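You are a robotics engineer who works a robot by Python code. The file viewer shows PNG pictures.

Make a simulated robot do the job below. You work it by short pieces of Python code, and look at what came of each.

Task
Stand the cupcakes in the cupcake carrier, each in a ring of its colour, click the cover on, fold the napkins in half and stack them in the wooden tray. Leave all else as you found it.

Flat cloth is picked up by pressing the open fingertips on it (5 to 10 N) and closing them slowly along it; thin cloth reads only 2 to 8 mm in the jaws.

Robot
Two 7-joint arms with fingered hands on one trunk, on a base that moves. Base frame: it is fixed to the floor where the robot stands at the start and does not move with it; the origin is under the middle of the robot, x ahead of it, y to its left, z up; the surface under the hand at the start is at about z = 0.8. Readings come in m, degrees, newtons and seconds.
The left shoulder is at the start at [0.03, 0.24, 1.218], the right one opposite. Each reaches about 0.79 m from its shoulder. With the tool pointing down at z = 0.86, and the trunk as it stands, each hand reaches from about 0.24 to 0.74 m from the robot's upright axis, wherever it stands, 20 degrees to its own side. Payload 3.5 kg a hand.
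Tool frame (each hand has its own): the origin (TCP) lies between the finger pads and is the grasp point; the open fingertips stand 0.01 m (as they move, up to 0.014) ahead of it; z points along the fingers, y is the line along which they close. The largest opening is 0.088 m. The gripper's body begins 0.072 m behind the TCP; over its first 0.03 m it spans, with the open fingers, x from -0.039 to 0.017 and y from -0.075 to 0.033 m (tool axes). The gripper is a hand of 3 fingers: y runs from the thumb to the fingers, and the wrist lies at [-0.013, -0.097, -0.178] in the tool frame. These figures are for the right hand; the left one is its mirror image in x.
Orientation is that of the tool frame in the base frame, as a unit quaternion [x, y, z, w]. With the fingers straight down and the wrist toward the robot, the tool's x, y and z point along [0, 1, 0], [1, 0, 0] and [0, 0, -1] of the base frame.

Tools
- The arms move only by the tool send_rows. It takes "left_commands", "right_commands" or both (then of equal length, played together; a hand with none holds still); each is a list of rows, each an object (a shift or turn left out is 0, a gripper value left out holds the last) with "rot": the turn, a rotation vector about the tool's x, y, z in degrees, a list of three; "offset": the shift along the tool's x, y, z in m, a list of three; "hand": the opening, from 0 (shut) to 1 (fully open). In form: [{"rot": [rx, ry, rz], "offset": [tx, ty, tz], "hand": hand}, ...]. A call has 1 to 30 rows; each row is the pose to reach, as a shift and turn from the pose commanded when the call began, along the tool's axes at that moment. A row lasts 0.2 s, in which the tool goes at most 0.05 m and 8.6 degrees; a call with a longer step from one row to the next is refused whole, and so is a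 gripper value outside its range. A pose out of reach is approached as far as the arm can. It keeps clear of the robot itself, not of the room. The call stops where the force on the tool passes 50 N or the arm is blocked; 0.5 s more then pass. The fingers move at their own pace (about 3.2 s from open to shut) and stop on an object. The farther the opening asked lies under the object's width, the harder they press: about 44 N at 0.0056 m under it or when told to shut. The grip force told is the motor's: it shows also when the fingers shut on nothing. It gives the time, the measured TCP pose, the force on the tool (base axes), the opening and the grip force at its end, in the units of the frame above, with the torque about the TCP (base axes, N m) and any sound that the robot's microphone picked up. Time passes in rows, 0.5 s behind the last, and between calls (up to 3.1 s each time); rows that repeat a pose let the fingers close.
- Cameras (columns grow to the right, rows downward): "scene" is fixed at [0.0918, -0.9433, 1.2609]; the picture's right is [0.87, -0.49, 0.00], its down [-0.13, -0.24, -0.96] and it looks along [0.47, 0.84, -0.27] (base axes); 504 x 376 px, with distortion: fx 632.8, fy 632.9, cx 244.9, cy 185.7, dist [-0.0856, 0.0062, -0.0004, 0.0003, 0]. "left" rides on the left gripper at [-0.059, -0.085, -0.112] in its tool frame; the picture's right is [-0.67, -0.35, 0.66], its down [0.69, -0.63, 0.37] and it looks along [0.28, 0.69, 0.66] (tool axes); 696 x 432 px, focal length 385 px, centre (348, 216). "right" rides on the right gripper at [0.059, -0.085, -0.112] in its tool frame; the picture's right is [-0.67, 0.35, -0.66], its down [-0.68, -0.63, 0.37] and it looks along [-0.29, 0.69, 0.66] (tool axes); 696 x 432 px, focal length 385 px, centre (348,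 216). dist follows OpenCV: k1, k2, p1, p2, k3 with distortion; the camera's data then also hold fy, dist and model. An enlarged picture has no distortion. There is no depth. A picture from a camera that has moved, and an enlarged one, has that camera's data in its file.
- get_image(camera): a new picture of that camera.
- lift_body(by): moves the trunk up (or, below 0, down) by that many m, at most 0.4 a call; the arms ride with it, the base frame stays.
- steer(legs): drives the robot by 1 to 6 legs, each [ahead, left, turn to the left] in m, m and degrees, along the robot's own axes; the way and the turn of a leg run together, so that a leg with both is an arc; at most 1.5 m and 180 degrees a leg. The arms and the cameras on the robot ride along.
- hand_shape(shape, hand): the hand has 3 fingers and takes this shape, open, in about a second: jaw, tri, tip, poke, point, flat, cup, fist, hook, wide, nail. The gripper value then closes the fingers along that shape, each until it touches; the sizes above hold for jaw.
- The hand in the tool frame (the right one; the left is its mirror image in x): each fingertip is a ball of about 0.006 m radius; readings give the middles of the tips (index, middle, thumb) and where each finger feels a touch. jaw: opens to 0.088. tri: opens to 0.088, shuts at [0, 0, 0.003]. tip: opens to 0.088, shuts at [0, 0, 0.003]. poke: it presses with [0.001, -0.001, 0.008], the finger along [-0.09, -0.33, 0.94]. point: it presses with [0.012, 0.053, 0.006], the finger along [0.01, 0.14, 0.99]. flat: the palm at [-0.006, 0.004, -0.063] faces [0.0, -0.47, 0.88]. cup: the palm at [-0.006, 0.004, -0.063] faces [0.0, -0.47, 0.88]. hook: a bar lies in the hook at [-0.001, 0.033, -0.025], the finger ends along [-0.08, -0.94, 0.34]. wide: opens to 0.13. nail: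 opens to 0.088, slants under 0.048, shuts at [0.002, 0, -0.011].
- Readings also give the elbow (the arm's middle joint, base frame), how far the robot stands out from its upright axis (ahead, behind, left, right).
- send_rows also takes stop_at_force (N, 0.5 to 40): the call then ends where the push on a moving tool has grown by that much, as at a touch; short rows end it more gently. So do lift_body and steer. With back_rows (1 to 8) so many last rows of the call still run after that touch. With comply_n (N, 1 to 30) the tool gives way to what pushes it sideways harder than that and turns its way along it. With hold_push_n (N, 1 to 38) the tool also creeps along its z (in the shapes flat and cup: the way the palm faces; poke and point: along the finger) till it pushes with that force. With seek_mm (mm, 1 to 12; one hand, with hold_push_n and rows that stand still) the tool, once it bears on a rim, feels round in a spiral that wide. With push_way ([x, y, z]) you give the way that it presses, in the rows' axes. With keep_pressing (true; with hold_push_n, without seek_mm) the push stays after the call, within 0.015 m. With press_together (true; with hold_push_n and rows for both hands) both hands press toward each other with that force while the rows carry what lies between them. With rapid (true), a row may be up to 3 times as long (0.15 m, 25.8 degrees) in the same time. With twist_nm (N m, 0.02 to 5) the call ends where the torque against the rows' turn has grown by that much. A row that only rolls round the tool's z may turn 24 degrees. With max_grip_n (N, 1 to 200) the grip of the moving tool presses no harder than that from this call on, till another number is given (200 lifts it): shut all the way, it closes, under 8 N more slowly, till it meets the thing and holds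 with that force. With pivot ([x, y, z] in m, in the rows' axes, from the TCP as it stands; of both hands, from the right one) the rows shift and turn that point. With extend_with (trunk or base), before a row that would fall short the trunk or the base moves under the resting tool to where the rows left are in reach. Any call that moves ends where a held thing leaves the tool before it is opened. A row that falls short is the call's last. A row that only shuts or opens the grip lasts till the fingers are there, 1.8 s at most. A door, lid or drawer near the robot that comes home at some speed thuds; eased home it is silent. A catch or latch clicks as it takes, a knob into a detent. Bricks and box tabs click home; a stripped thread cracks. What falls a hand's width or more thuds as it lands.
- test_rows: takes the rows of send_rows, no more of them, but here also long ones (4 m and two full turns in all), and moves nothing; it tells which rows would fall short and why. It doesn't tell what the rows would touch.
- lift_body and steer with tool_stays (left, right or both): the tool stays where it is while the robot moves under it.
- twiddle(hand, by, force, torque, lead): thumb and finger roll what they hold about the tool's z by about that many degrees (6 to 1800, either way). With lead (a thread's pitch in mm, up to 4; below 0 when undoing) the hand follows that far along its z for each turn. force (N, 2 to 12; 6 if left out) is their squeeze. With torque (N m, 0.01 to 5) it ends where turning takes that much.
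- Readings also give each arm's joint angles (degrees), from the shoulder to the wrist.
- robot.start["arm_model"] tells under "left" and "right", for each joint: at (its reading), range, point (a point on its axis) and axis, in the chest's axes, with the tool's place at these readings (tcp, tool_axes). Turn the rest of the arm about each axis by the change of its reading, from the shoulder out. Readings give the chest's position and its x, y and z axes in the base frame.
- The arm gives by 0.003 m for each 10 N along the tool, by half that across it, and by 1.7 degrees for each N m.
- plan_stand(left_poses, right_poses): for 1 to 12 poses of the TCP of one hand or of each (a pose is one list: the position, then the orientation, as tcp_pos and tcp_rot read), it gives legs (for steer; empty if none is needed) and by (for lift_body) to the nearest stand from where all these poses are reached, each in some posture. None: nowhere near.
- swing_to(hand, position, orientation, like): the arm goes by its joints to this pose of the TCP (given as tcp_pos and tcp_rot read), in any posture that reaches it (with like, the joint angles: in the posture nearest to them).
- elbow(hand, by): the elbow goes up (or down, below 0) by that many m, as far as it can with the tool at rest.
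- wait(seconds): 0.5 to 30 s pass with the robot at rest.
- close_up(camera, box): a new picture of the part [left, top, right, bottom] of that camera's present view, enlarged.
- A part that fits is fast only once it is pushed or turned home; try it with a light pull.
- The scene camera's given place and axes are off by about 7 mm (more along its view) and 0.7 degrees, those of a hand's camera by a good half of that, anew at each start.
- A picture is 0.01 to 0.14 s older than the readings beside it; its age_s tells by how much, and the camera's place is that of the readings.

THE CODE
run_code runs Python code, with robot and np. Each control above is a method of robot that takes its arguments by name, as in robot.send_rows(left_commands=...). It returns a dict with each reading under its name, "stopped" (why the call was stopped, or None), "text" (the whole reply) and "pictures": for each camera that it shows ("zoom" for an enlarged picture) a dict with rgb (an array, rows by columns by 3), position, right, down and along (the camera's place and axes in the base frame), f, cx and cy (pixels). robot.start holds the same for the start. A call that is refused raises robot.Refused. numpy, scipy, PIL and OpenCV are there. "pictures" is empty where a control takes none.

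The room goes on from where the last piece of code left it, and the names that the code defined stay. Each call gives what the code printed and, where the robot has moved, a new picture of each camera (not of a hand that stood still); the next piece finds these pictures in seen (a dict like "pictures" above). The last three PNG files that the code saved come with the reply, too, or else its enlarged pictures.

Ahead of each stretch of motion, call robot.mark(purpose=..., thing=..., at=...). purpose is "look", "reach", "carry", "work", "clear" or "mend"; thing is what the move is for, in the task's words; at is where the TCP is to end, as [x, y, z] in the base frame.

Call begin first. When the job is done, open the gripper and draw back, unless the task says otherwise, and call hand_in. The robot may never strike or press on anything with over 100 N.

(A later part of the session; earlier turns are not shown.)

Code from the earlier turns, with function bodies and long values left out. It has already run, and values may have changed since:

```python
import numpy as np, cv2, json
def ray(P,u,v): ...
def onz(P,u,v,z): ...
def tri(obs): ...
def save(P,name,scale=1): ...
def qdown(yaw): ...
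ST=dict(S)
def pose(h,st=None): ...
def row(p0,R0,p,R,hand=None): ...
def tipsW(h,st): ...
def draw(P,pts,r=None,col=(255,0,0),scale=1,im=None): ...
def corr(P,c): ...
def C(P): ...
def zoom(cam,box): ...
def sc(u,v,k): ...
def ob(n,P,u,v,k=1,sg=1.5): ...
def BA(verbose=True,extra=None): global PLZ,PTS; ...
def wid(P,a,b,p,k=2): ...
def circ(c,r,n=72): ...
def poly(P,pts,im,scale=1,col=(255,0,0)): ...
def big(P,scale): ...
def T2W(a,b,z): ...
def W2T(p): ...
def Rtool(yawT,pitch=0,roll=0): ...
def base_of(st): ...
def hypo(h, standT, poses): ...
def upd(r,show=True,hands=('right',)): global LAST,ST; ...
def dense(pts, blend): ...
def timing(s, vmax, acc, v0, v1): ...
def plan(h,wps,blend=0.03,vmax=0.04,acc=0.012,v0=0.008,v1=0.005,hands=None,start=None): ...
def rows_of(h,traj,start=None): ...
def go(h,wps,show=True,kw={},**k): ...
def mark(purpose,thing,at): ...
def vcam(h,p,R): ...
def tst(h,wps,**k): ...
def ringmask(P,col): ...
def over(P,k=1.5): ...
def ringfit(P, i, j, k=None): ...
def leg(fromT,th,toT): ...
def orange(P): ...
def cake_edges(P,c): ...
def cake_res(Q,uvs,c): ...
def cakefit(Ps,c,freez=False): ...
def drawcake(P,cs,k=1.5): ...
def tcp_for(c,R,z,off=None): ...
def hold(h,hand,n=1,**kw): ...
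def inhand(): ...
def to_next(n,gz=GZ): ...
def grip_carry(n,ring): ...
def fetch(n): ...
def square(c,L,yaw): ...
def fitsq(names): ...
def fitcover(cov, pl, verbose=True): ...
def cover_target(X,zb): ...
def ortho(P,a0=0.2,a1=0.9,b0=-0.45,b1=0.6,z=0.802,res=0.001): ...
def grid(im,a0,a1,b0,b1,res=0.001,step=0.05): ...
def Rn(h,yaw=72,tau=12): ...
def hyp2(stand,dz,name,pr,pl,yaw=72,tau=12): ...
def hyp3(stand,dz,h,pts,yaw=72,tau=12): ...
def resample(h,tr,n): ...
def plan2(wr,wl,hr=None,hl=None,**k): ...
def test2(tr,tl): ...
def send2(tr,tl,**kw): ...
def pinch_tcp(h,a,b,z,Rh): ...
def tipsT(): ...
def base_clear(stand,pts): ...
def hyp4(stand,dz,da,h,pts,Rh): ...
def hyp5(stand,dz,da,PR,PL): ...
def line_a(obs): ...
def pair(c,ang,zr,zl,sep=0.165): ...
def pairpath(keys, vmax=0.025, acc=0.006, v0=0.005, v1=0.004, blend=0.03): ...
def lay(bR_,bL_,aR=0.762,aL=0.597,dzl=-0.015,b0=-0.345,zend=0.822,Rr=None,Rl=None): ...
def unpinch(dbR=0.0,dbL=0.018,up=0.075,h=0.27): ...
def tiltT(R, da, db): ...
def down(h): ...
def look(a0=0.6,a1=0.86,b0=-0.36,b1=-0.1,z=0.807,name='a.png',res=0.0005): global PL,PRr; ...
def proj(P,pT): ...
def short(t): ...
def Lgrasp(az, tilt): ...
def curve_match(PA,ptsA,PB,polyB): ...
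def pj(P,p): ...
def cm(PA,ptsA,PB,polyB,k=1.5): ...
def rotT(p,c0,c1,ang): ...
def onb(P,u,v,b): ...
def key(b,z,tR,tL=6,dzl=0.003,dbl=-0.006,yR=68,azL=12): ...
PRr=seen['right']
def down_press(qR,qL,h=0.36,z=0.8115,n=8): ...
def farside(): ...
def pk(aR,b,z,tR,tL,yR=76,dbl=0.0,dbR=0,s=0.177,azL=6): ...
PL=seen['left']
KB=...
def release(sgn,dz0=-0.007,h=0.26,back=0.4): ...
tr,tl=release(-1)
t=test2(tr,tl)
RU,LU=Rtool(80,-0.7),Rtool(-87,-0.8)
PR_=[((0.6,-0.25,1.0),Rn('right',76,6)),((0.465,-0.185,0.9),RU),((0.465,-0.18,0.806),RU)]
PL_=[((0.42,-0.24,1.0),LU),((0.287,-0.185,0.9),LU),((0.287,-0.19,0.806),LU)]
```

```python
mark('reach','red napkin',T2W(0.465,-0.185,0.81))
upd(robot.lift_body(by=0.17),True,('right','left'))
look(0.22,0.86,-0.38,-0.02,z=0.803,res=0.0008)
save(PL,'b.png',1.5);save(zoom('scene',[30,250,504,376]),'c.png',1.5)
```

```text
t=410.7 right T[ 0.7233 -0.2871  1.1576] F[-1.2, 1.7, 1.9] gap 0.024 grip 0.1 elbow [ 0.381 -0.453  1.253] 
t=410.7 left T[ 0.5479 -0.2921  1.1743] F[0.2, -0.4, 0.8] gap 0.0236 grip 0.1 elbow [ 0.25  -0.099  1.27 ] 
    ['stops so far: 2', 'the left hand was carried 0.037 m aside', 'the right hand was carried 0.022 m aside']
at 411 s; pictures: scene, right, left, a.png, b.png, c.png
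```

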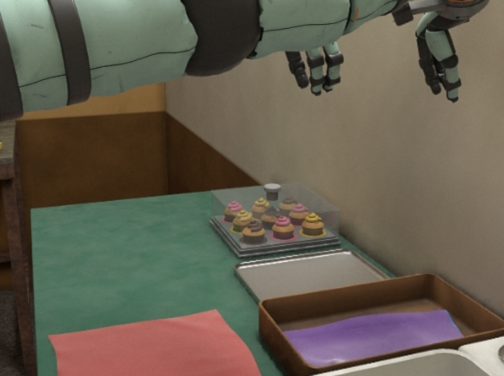

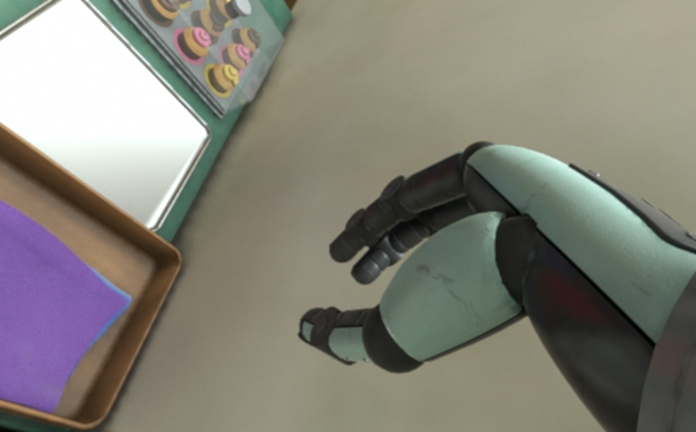

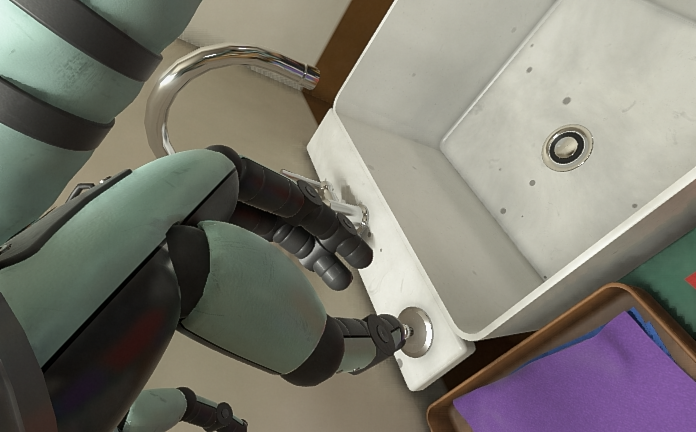

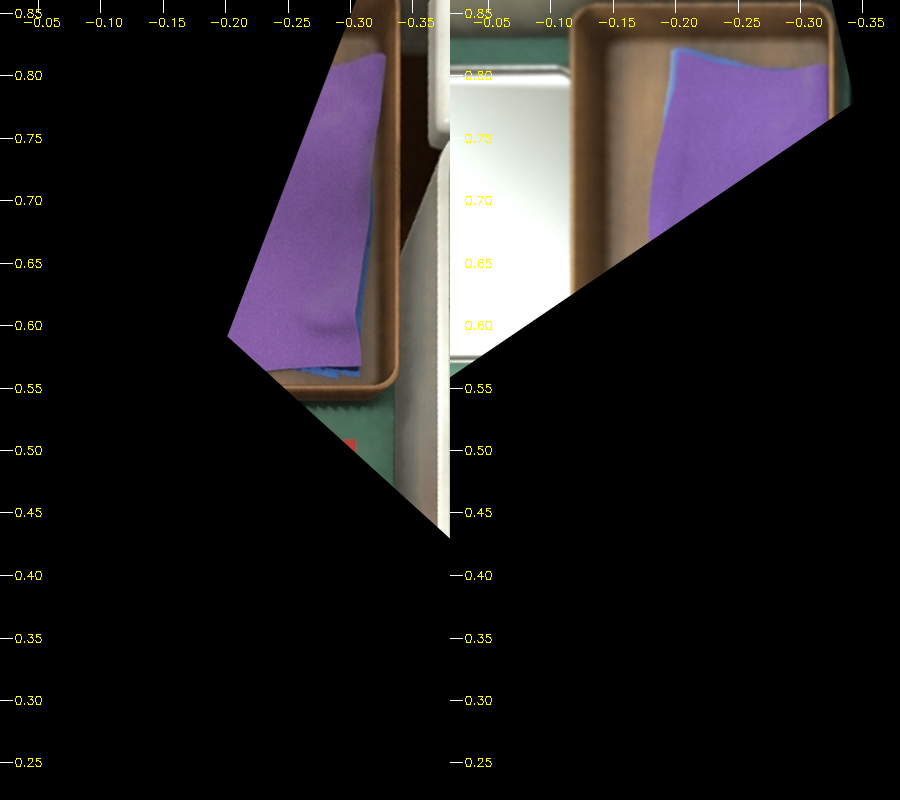

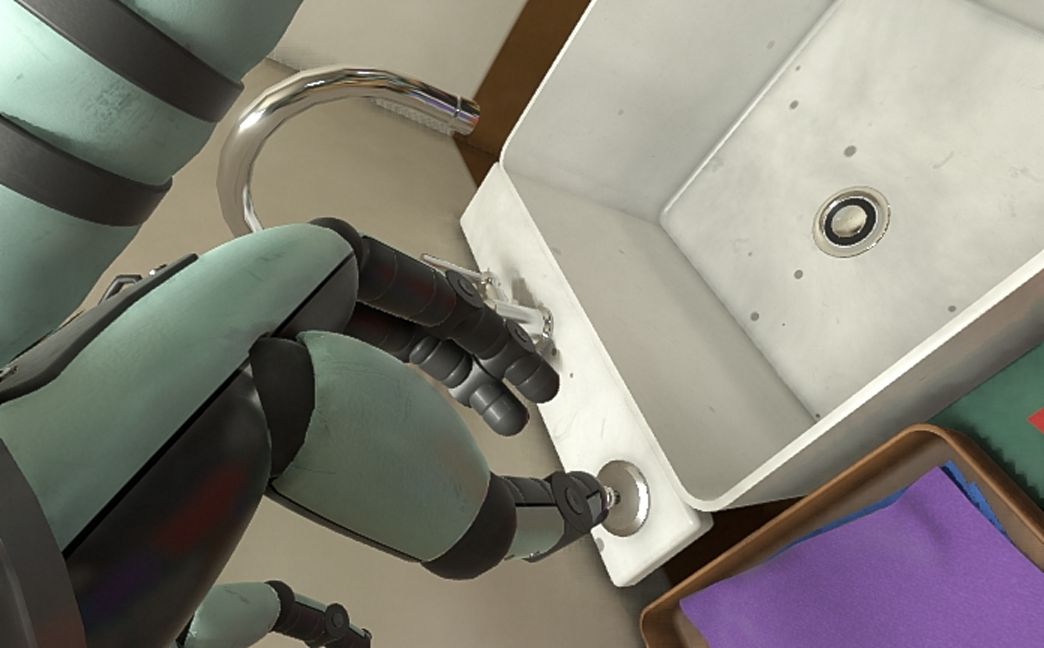

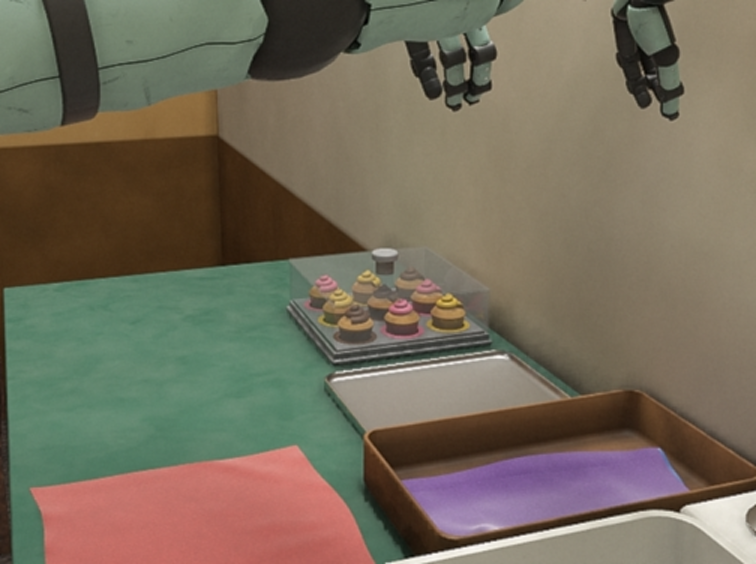

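```python
wr=[(T2W(0.60,-0.17,1.01),Rn('right',78,5))];wl=[(T2W(0.43,-0.11,1.0),Rtool(-75,-2))]
tr,tl=plan2(wr,wl,hr=[1.0],hl=[0.7],vmax=0.04,acc=0.008,v1=0.008)
t=test2(tr,tl);print(t)
V=vcam('left',wl[0][0],wl[0][1]);print([proj(V,p) for p in[(0.56,-0.18,0.815),(0.68,-0.18,0.82),(0.8,-0.2,0.82)]])
for yw in(-75,-60,-45):
    V=vcam('left',wl[0][0],Rtool(yw,-2));print(yw,W2T(V['position']).round(2),[proj(V,p) for p in[(0.56,-0.18,0.815),(0.68,-0.18,0.82),(0.8,-0.2,0.82)]])
for q in[(0.5,-0.1,1.02),(0.47,-0.12,1.05),(0.52,-0.13,1.05)]:
    V=vcam('left',T2W(*q),Rtool(-70,-2));print(q,W2T(V['position']).round(2),[proj(V,p) for p in[(0.56,-0.18,0.815),(0.68,-0.18,0.82),(0.8,-0.2,0.82)]])
```

```text
(11, ['every row is in reach'])
[(371, 331), (285, 370), (223, 384)]
-75 [ 0.35 -0.04  1.11] [(371, 331), (285, 370), (223, 384)]
-60 [ 0.34 -0.06  1.11] [(383, 292), (298, 308), (242, 306)]
-45 [ 0.33 -0.09  1.11] [(402, 258), (319, 253), (268, 238)]
(0.5, -0.1, 1.02) [ 0.41 -0.04  1.13] [(445, 289), (346, 325), (275, 337)]
(0.47, -0.12, 1.05) [ 0.38 -0.06  1.16] [(439, 326), (345, 355), (278, 362)]
(0.52, -0.13, 1.05) [ 0.43 -0.07  1.16] [(489, 321), (381, 354), (303, 361)]
at 411 s; pictures: scene
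```

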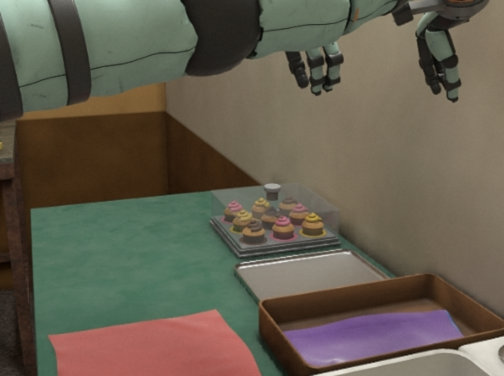

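```python
wr=[(T2W(0.64,-0.24,1.03),Rn('right',78,8))];wl=[(T2W(0.50,-0.09,1.0),Rtool(-70,-2))]
tr,tl=plan2(wr,wl,hr=[1.0],hl=[1.0],vmax=0.035,acc=0.008,v1=0.008)
t=test2(tr,tl);print(t)
if 'every' in t[1][0]:
    send2(tr,tl)
    save(zoom('left',[240,170,560,400]),'a.png',1.5)
    Zs=zoom('scene',[30,290,290,376]);o=ortho(Zs,0.2,0.56,-0.36,0.0,z=0.802,res=0.0005);save(grid(o,0.2,0.56,-0.36,0.0,0.0005),'b.png')
```

```text
(12, ['every row is in reach'])
t=414.3 right T[ 0.6384 -0.2403  1.0319] F[-0.3, 0.9, 2.0] gap 0.0832 grip 0.1 elbow [ 0.373 -0.499  1.134] 
t=414.3 left T[ 0.4985 -0.0896  1.0014] F[0.4, 0.5, 2.5] gap 0.0836 grip 0.0 elbow [0.208 0.083 1.086] 
    ["left joints allow a turn about the tool's z of: [40.0, -150.0]", "right joints allow a turn about the tool's z of: [150.0, -20.0]", 'stops so far: 2']
at 414 s; pictures: scene, right, left, a.png, b.png
```

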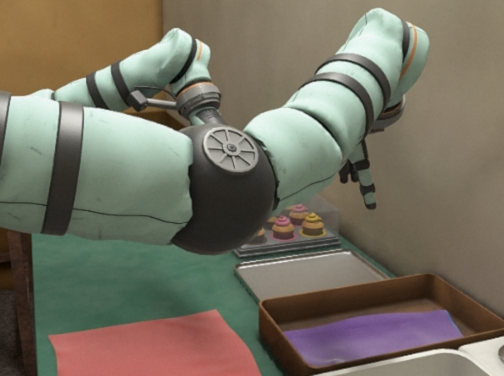

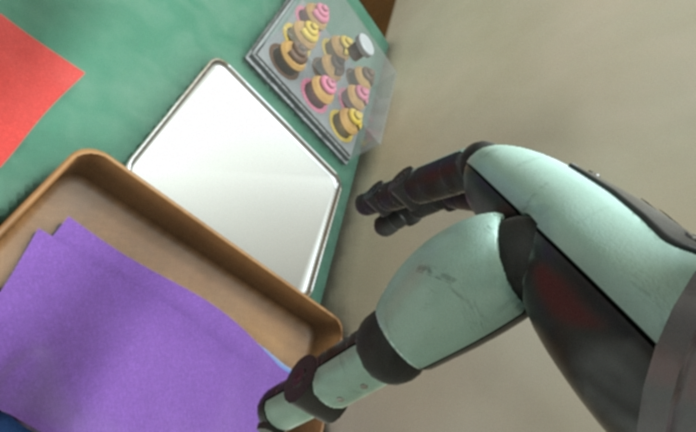

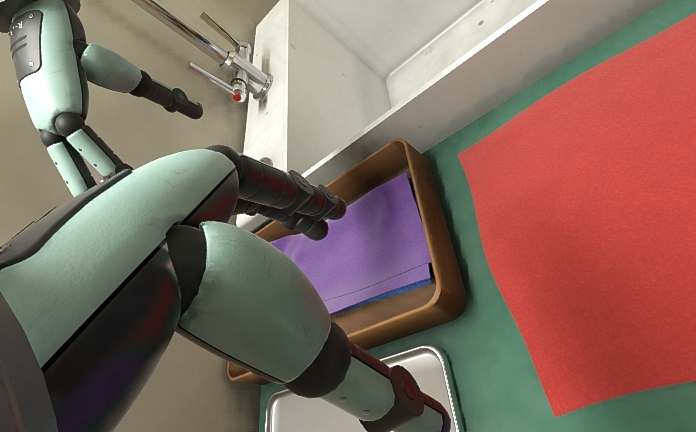

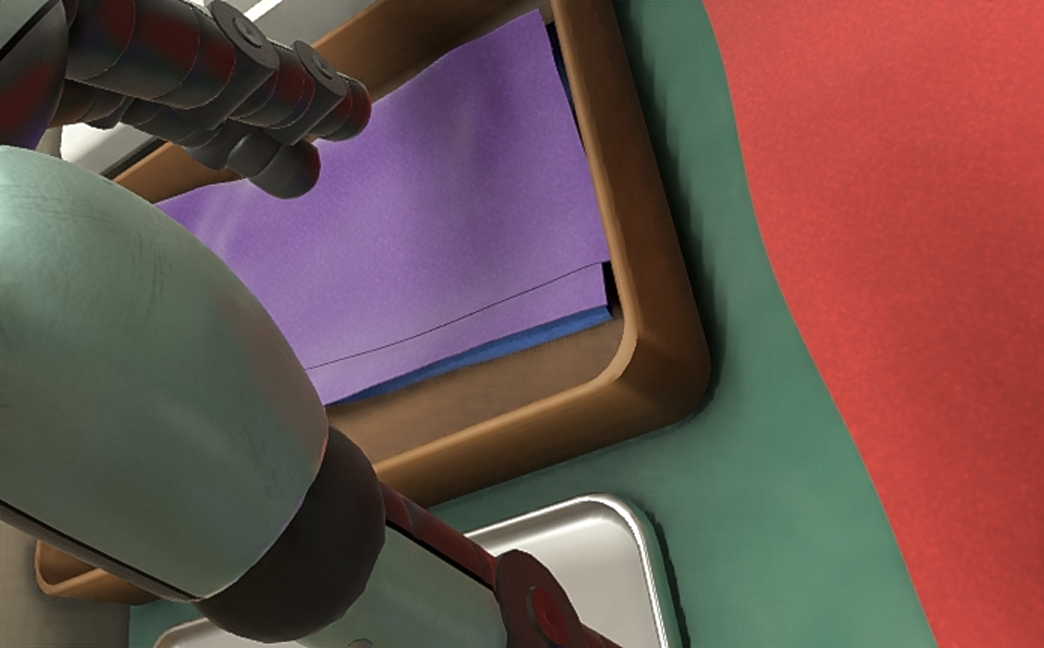

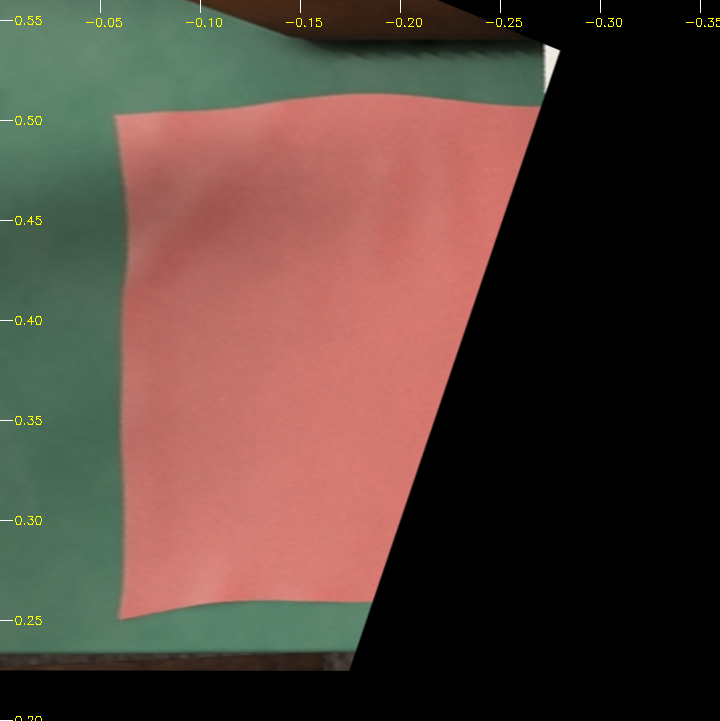

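```python
look(0.22,0.86,-0.38,-0.02,z=0.802,res=0.0008)
print([W2T(onz(C(PRr),*u,0.816)).round(3).tolist() for u in[(38,230),(68,218)]])
o=ortho(PL,0.22,0.56,-0.36,-0.02,z=0.802,res=0.0005);m=(o[...,0].astype(int)-o[...,1]>50)
for a in(0.5,0.48,0.465,0.44,0.4,0.36,0.33):
    r_=np.where(m[int((0.56-a)/0.0005)])[0];print(a,(-0.02-r_[[0,-1]]*0.0005).round(4) if len(r_) else None)
```

```text
[[0.555, -0.2, 0.816], [0.564, -0.182, 0.816]]
0.5 [-0.056 -0.304]
0.48 [-0.059 -0.305]
0.465 [-0.061 -0.306]
0.44 [-0.062  -0.3085]
0.4 [-0.1035 -0.3115]
0.36 [-0.183  -0.3095]
0.33 [-0.2425 -0.3065]
at 414 s; pictures: a.png
```

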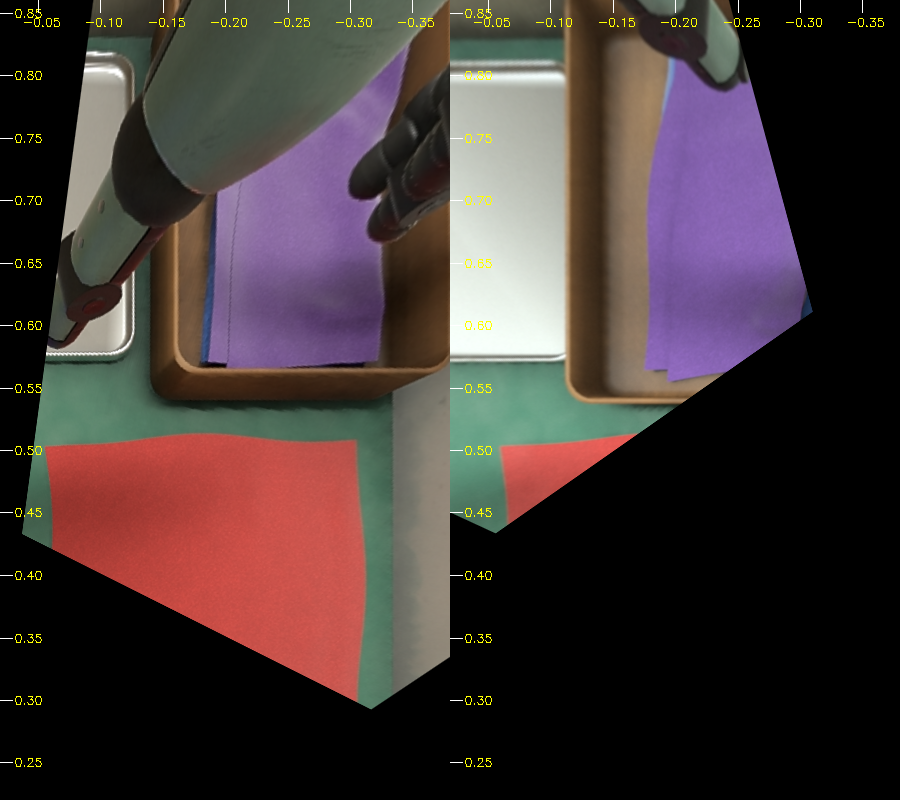

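```python
RU,LU=Rtool(80,-0.8),Rtool(-87,-1.0);qR,qL=(0.467,-0.184),(0.287,-0.195)
wr=[(T2W(qR[0]+0.015,qR[1]-0.005,0.92),RU),(T2W(*qR,0.836),RU)];wl=[(T2W(qL[0]+0.015,qL[1]+0.008,0.92),LU),(T2W(*qL,0.836),LU)]
tr,tl=plan2(wr,wl,hr=[1.0]*2,hl=[1.0]*2,vmax=0.035,acc=0.007,v1=0.004)
t=test2(tr,tl);print(t)
tr2,tl2=plan2(wr+[(T2W(*qR,0.806),RU)],wl+[(T2W(*qL,0.806),LU)]);print(test2(tr2,tl2))
if 'every' in t[1][0]:
    mark('reach','red napkin',T2W(*qR,0.81))
    send2(tr,tl);tipsT()
    look(0.2,0.56,-0.35,-0.03,z=0.802,res=0.0006)
```

```text
(14, ['every row is in reach'])
(12, ['every row is in reach'])
t=417.5 right T[ 0.466  -0.1855  0.836 ] F[-0.7, 2.0, 1.5] gap 0.0832 grip 0.1 elbow [ 0.301 -0.523  1.004] 
t=417.5 left T[ 0.2871 -0.1961  0.8361] F[-0.6, -0.9, 2.0] gap 0.0836 grip 0.0 elbow [0.07  0.073 0.944] 
    ["left joints allow a turn about the tool's z of: [230.0, -90.0]", "right joints allow a turn about the tool's z of: [110.0, -80.0]", 'stops so far: 2']
right [[0.4678, -0.1361, 0.8343], [0.4849, -0.1379, 0.8333], [0.4569, -0.2345, 0.8346]]
left [[0.2846, -0.245, 0.8348], [0.2985, -0.2467, 0.8326], [0.284, -0.1464, 0.8337]]
at 417 s; pictures: scene, right, left, a.png
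```

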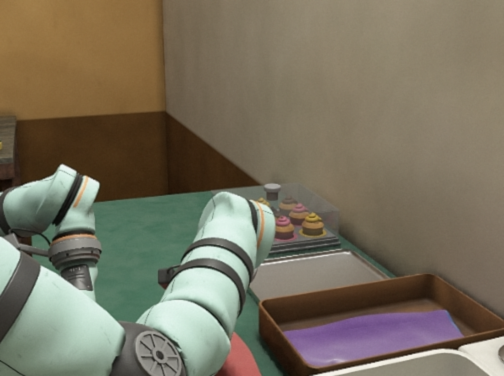

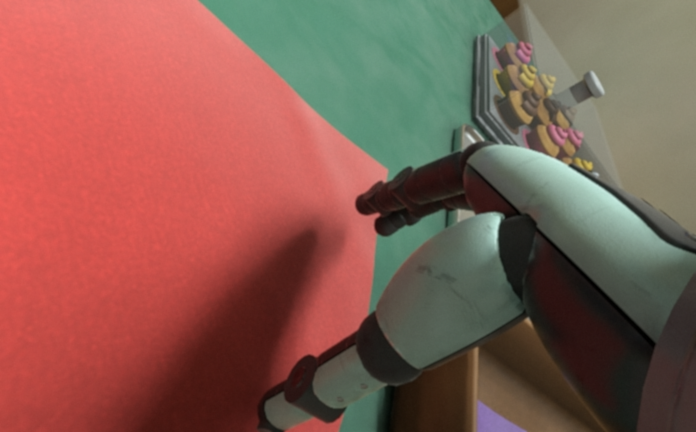

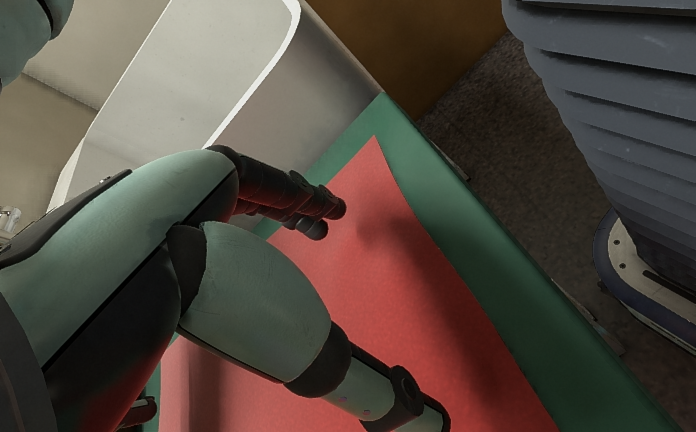

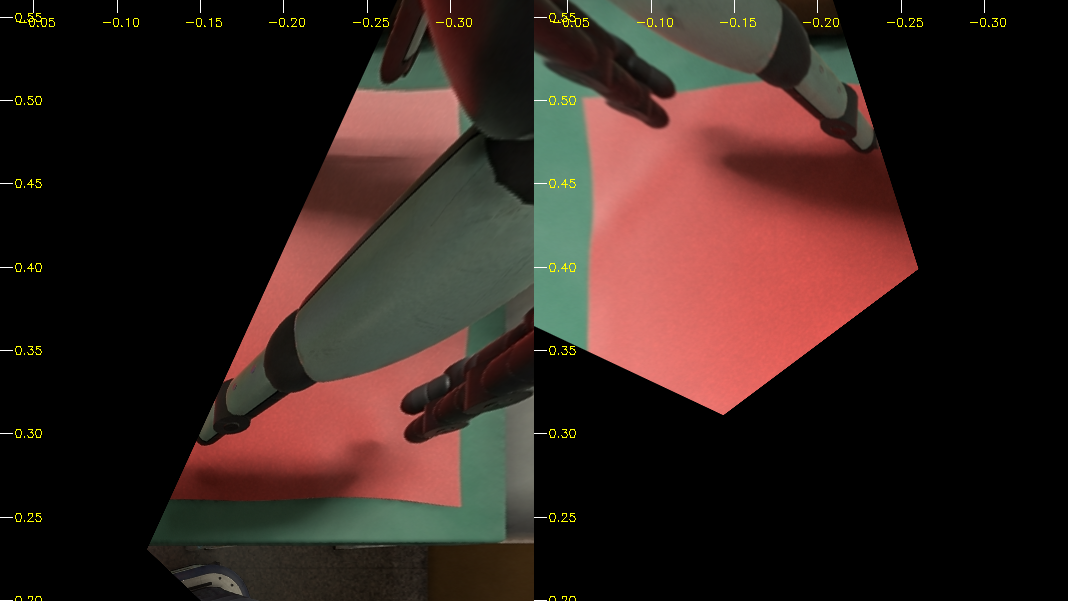

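```python
down_press(qR,qL,h=1.0,z=0.8105,n=7)
mark('work','red napkin',T2W(*qR,0.81))
upd(robot.send_rows(right_commands=[{'hand':0.0}]*4,left_commands=[{'hand':0.0}]*4,hold_push_n=6.5,max_grip_n=14),True,('right','left'));print(ST['right_fingertips'],ST['left_fingertips']);tipsT()
look(0.2,0.56,-0.35,-0.03,z=0.802,res=0.0006)
```

```text
t=418.9 right T[ 0.4666 -0.1839  0.811 ] F[-1.6, 1.0, 2.0] gap 0.0832 grip 0.0 elbow [ 0.292 -0.52   0.994] 
t=418.9 left T[ 0.2869 -0.1945  0.8106] F[-1.0, 1.0, 1.8] gap 0.0836 grip 0.1 elbow [0.061 0.069 0.938] 
    ["left joints allow a turn about the tool's z of: [230.0, -80.0]", "right joints allow a turn about the tool's z of: [100.0, -70.0]", 'stops so far: 2']
t=420.4 right T[ 0.4671 -0.1827  0.808 ] F[0.9, 0.9, 7.5] gap 0.0876 grip 0.0 elbow [ 0.291 -0.517  0.993] 
t=420.4 left T[ 0.2866 -0.1945  0.8088] F[0.3, 0.8, 7.2] gap 0.0824 grip 0.0 elbow [0.06  0.068 0.938] 
    ["left joints allow a turn about the tool's z of: [220.0, -80.0]", "right joints allow a turn about the tool's z of: [100.0, -70.0]", 'stops so far: 2']
right [[0.4693, -0.1332, 0.8071], [0.4854, -0.1351, 0.8055], [0.4576, -0.2315, 0.8058]]
left [[0.2841, -0.2434, 0.8075], [0.2984, -0.2433, 0.8056], [0.2844, -0.1442, 0.8073]]
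t=424.3 right T[ 0.4675 -0.184   0.8084] F[-1.2, 1.1, 1.3] gap 0.0168 grip 14.5 elbow [ 0.293 -0.518  0.994] 
t=424.3 left T[ 0.2869 -0.1947  0.8089] F[-0.4, 0.0, 3.8] gap 0.0148 grip 13.8 elbow [0.06  0.069 0.938] 
    ["left joints allow a turn about the tool's z of: [220.0, -80.0]", "right joints allow a turn about the tool's z of: [100.0, -70.0]", 'stops so far: 2']
[[0.0051, -0.0004, -0.0011], [-0.0094, 0.0062, 0.001], [0.001, -0.0133, -0.0002]] [[-0.0039, 0.0014, 0.0019], [0.0089, 0.0131, 0.0021], [-0.0018, -0.0095, -0.0001]]
right [[0.4624, -0.1835, 0.8095], [0.4779, -0.1795, 0.8075], [0.4642, -0.1969, 0.8084]]
left [[0.2831, -0.1964, 0.807], [0.2965, -0.2074, 0.807], [0.2846, -0.1853, 0.8088]]
at 424 s; pictures: scene, right, left, a.png
```

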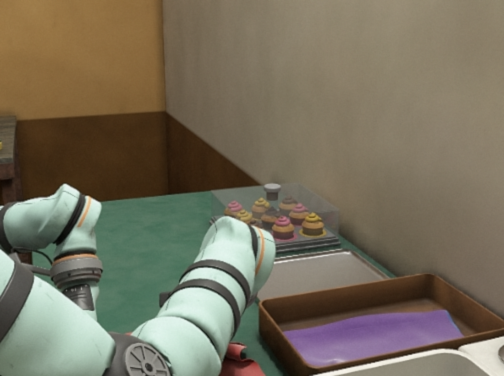

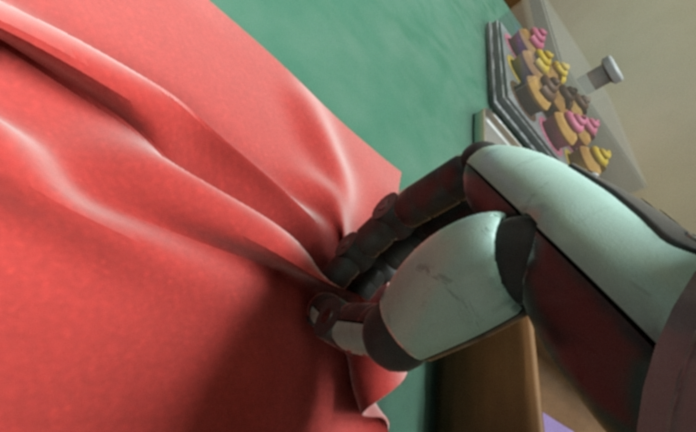

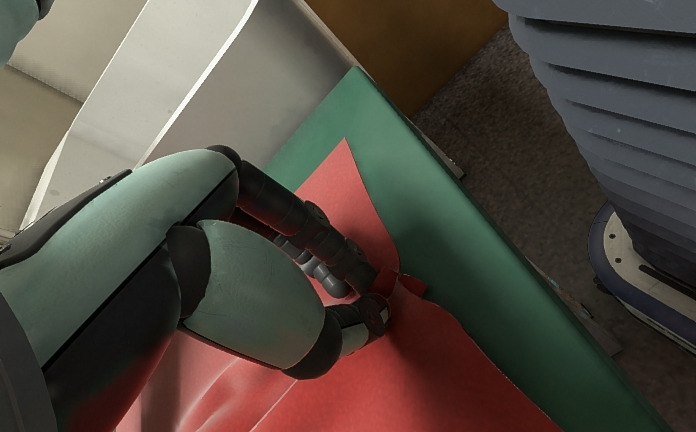

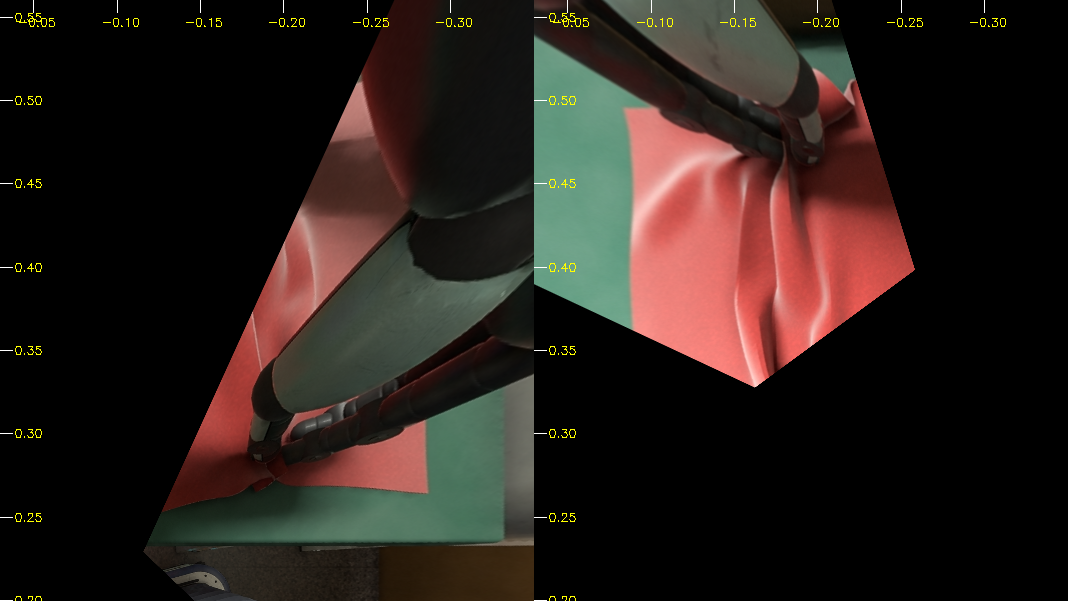

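```python
save(zoom('right',[220,180,440,432]),'a.png',1.5);save(zoom('left',[300,200,480,360]),'b.png',1.5);save(zoom('scene',[200,325,280,376]),'c.png',1.5)
print(LAST['text'])
```

```text
time: 424.3
left_tcp_pos: [0.2443, -0.2461, 0.8089]
left_tcp_rot: [0.998, -0.07, -0.001, 0.009]
left_force: [-0.4, 0.0, 3.8]
left_mean force: [0.25, 1.88, 4.76]
left_torque: [-0.06, 0.13, -0.08]
left_finger_gap: 0.0148
left_grip_force: 13.8
left_shape: jaw
left_fingertips: [[-0.0039, 0.0014, 0.0019], [0.0089, 0.0131, 0.0021], [-0.0018, -0.0095, -0.0001]]
left_joint angles: [27.6, 18.2, -41.4, 102.6, 85.9, -94.6, -19.4]
left_elbow: [0.072, 0.056, 0.938]
right_tcp_pos: [0.4236, -0.2702, 0.8084]
right_tcp_rot: [0.184, 0.983, 0.008, 0.0]
right_force: [-1.2, 1.1, 1.3]
right_mean force: [-1.84, -1.32, 6.95]
right_torque: [-0.39, -0.06, -0.18]
right_finger_gap: 0.0168
right_grip_force: 14.5
right_shape: jaw
right_fingertips: [[0.0051, -0.0004, -0.0011], [-0.0094, 0.0062, 0.001], [0.001, -0.0133, -0.0002]]
right_joint angles: [42.4, 25.6, -41.1, 80.2, 77.4, -67.9, -7.2]
right_elbow: [0.188, -0.564, 0.994]
left joints allow a turn about the tool's z of: [220.0, -80.0]
right joints allow a turn about the tool's z of: [100.0, -70.0]
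trunk travel left (down, up): [-0.277, 0.178]
robot x, y, heading: [-0.0876, -0.2598, 4.1]
stands out: [0.54, 0.25, 0.37, 0.4]
chest position: [-0.0879, -0.26, 1.2009]
chest axes: [[0.9934, 0.0737, -0.0875], [-0.074, 0.9973, 0.0002], [0.0873, 0.0062, 0.9962]]
stops so far: 2
at 425 s; pictures: a.png, b.png, c.png
```

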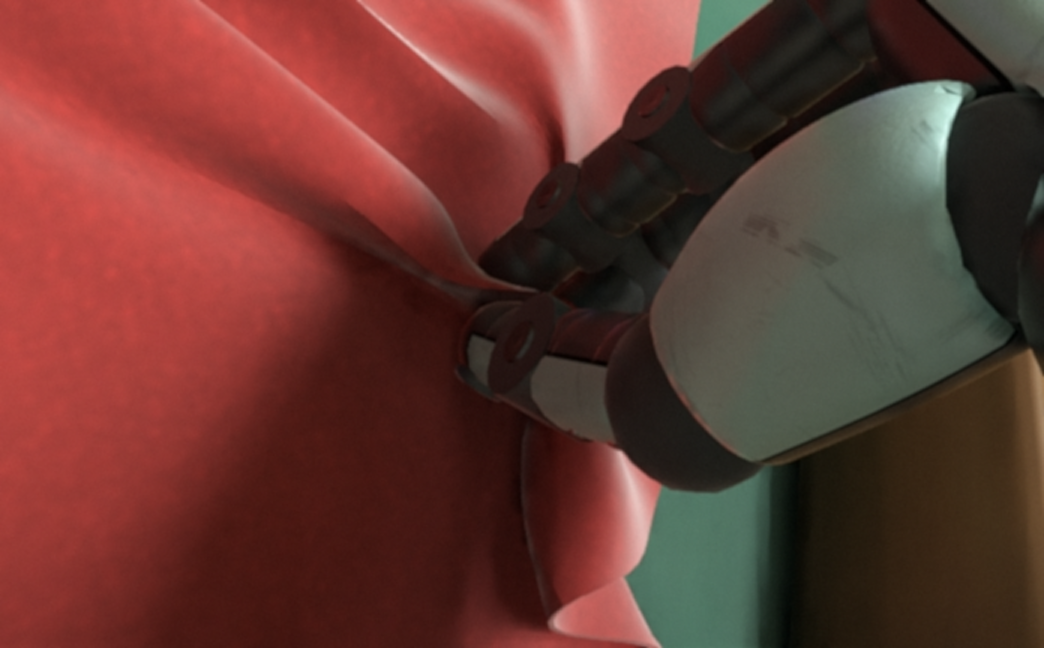

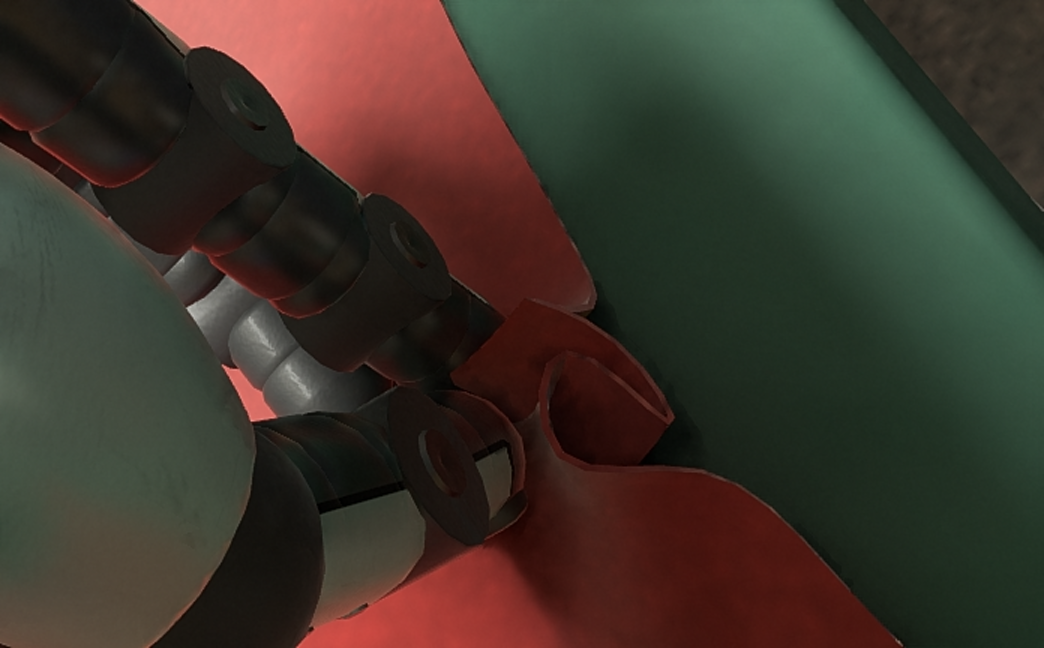

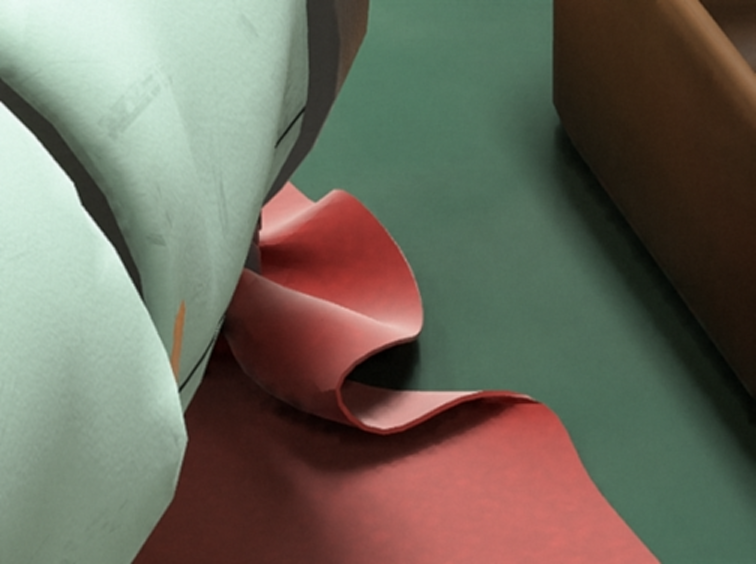

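```python
mark('mend','red napkin',T2W(*qR,0.81))
upd(robot.send_rows(right_commands=[{'hand':0.55}]*3,left_commands=[{'hand':0.55}]*3,hold_push_n=6),True,('right','left'));tipsT()
look(0.2,0.56,-0.35,-0.03,z=0.802,res=0.0006);save(zoom('scene',[200,325,280,376]),'c.png')
```

```text
t=430.7 right T[ 0.4665 -0.1831  0.8093] F[-1.0, 2.6, 3.6] gap 0.0248 grip 0.8 elbow [ 0.292 -0.518  0.994] 
t=430.7 left T[ 0.2864 -0.1953  0.8102] F[0.0, -0.9, 6.4] gap 0.0224 grip 1.1 elbow [0.061 0.069 0.938] 
    ["left joints allow a turn about the tool's z of: [220.0, -90.0]", "right joints allow a turn about the tool's z of: [100.0, -70.0]", 'stops so far: 2']
right [[0.4645, -0.1636, 0.8073], [0.4783, -0.1649, 0.8061], [0.4633, -0.1966, 0.8067]]
left [[0.2821, -0.2135, 0.8077], [0.2971, -0.2099, 0.8081], [0.2854, -0.1781, 0.8073]]
at 431 s; pictures: scene, right, left, a.png, c.png
```

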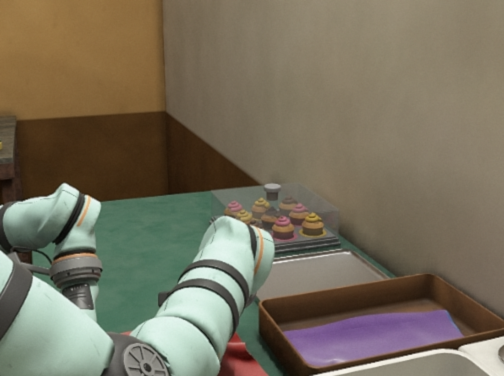

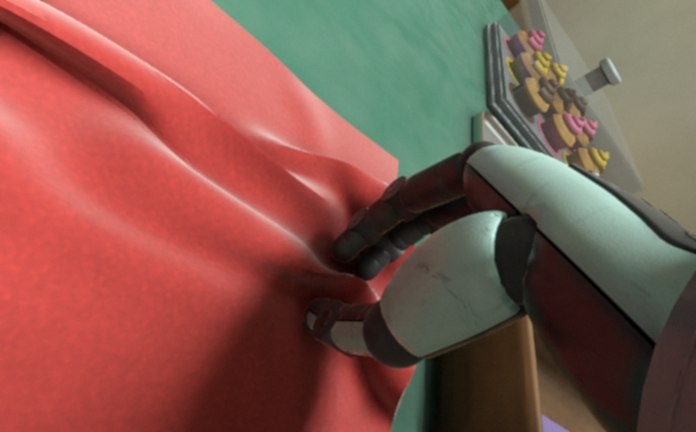

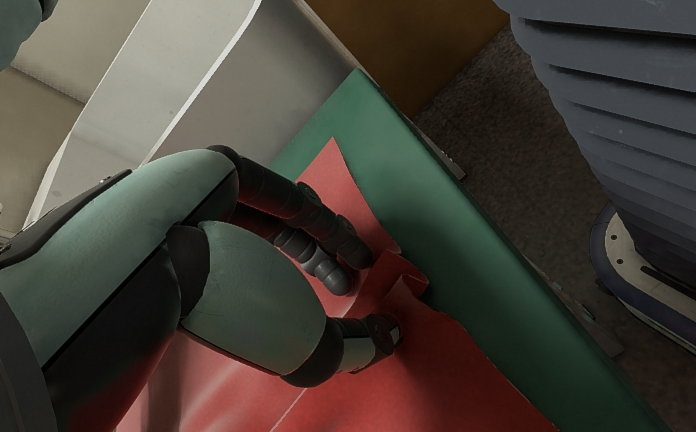

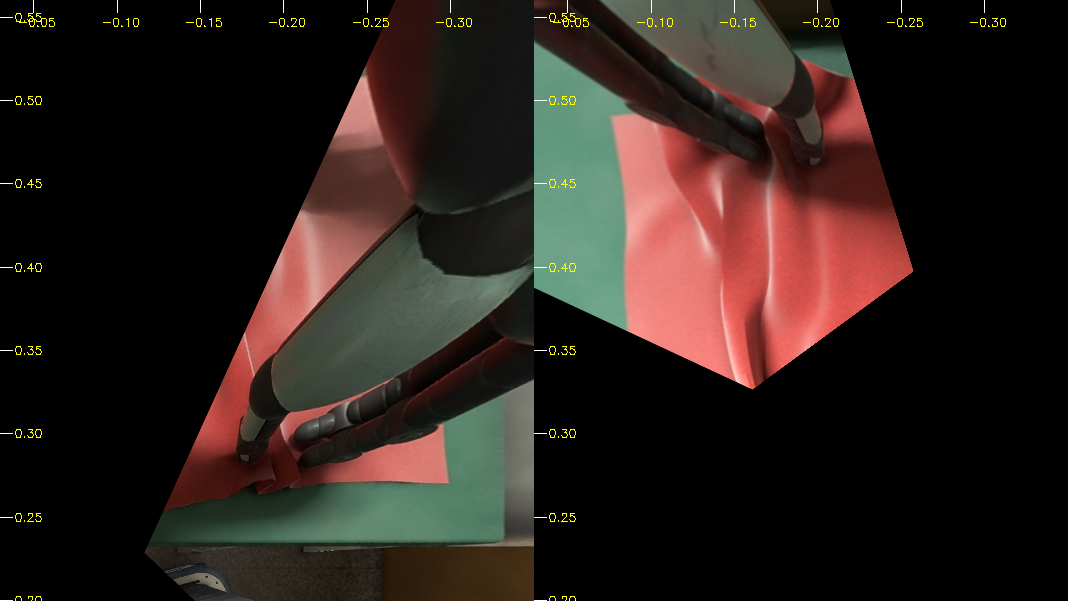

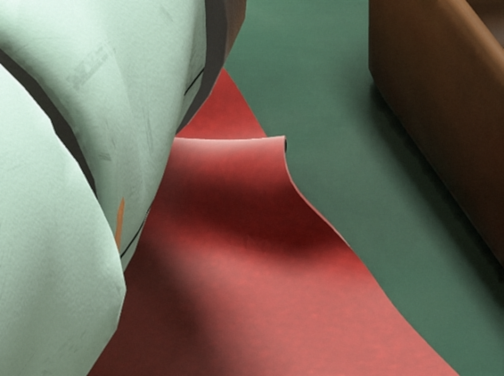

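```python
save(zoom('right',[220,180,440,432]),'a.png',1.5);save(zoom('left',[320,215,480,360]),'b.png',1.5);save(zoom('left',[100,300,360,432]),'c.png',1.5)
```

```text
at 431 s; pictures: a.png, b.png, c.png
```

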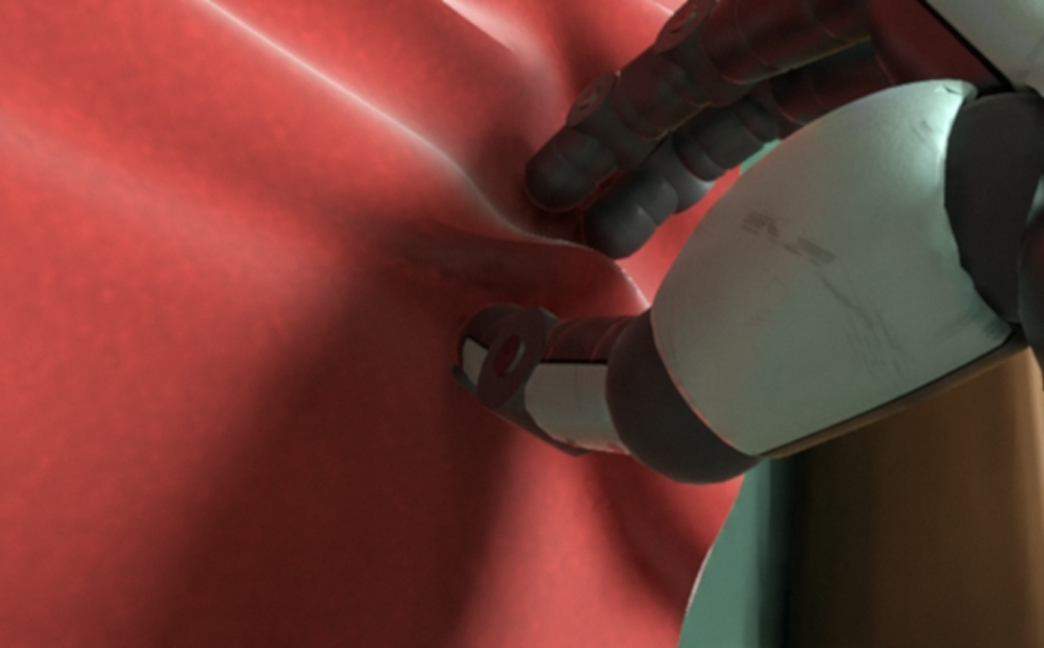

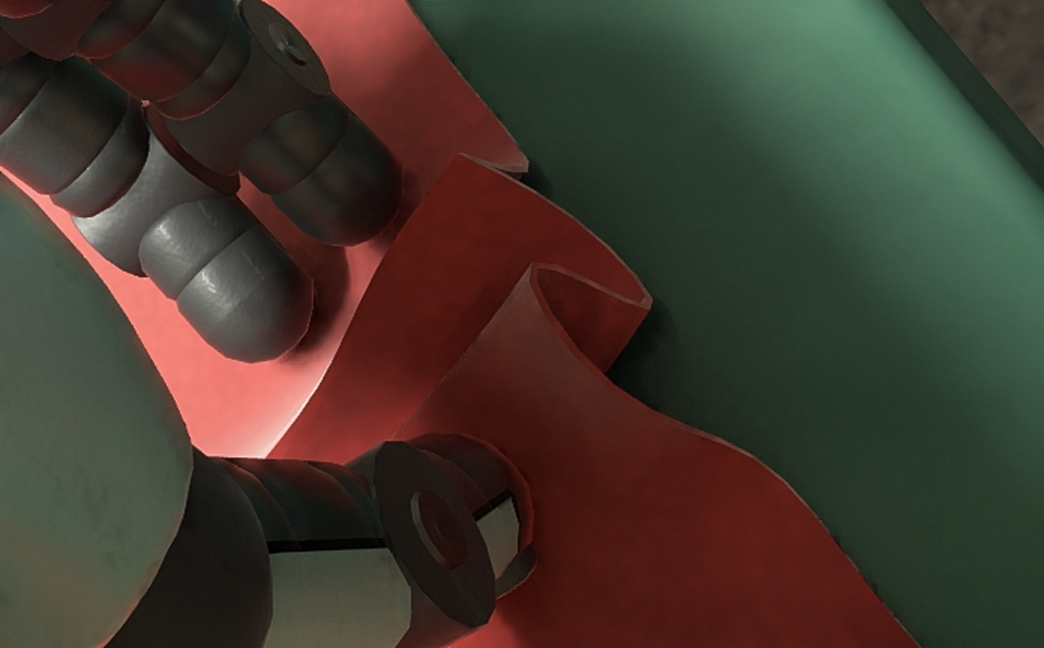

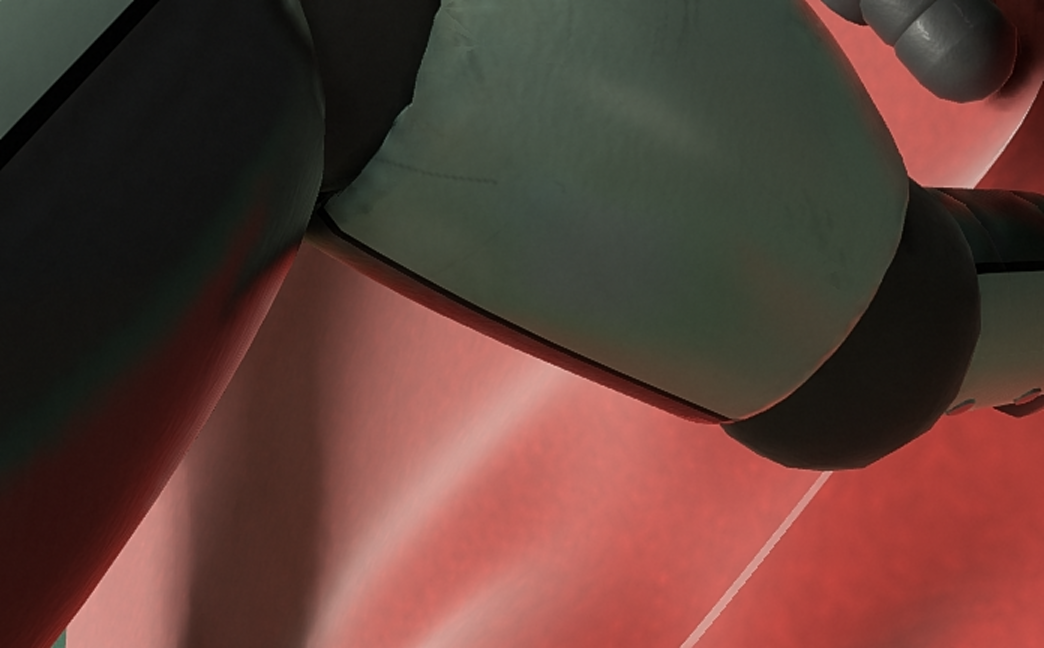

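```python
ZL=zoom('left',[320,215,480,360]);L=C(ZL)
for n,u,z in[('right base',(527,172),0.803),('valley',(650,303),0.804),('valley in',(608,372),0.804),('left base',(660,412),0.805),('left base2',(740,450),0.803),('r apex',(460,153),0.816),('r apex in',(380,265),0.814),('r apex in2',(320,385),0.814),('r apex in3',(270,455),0.814),('l apex',(532,263),0.813),('l apex in',(400,435),0.812)]:
    print(n,W2T(onz(L,*sc(*u,1.5),z)).round(4))
print(W2T(L['position']).round(3))
Rr=C(PRr)
for n,u,z in[('ridge',(375,295),0.812),('ridge',(350,277),0.812),('ridge',(320,258),0.812),('ridge',(250,213),0.812),('ridge',(140,125),0.812),('corner',(398,160),0.802),('edge',(330,110),0.802),('edge',(213,0),0.802)]:print(n,W2T(onz(Rr,*u,z)).round(4))
```

```text
right base [ 0.2677 -0.2022  0.803 ]
valley [ 0.2634 -0.1835  0.804 ]
valley in [ 0.2694 -0.181   0.804 ]
left base [ 0.2668 -0.1749  0.805 ]
left base2 [ 0.2634 -0.1695  0.803 ]
r apex [ 0.2671 -0.1983  0.816 ]
r apex in [ 0.2793 -0.1965  0.814 ]
r apex in2 [ 0.2892 -0.191   0.814 ]
r apex in3 [ 0.2964 -0.1888  0.814 ]
l apex [ 0.2672 -0.1875  0.813 ]
l apex in [ 0.285  -0.1835  0.812 ]
[ 0.223 -0.112  0.922]
ridge [ 0.4843 -0.1784  0.812 ]
ridge [ 0.4695 -0.1782  0.812 ]
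ridge [ 0.4535 -0.179   0.812 ]
ridge [ 0.4211 -0.1803  0.812 ]
ridge [ 0.3777 -0.1766  0.812 ]
corner [ 0.4903 -0.0763  0.802 ]
edge [ 0.4368 -0.0862  0.802 ]
edge [ 0.3623 -0.0847  0.802 ]
at 431 s; pictures: 958_zoom.png
```

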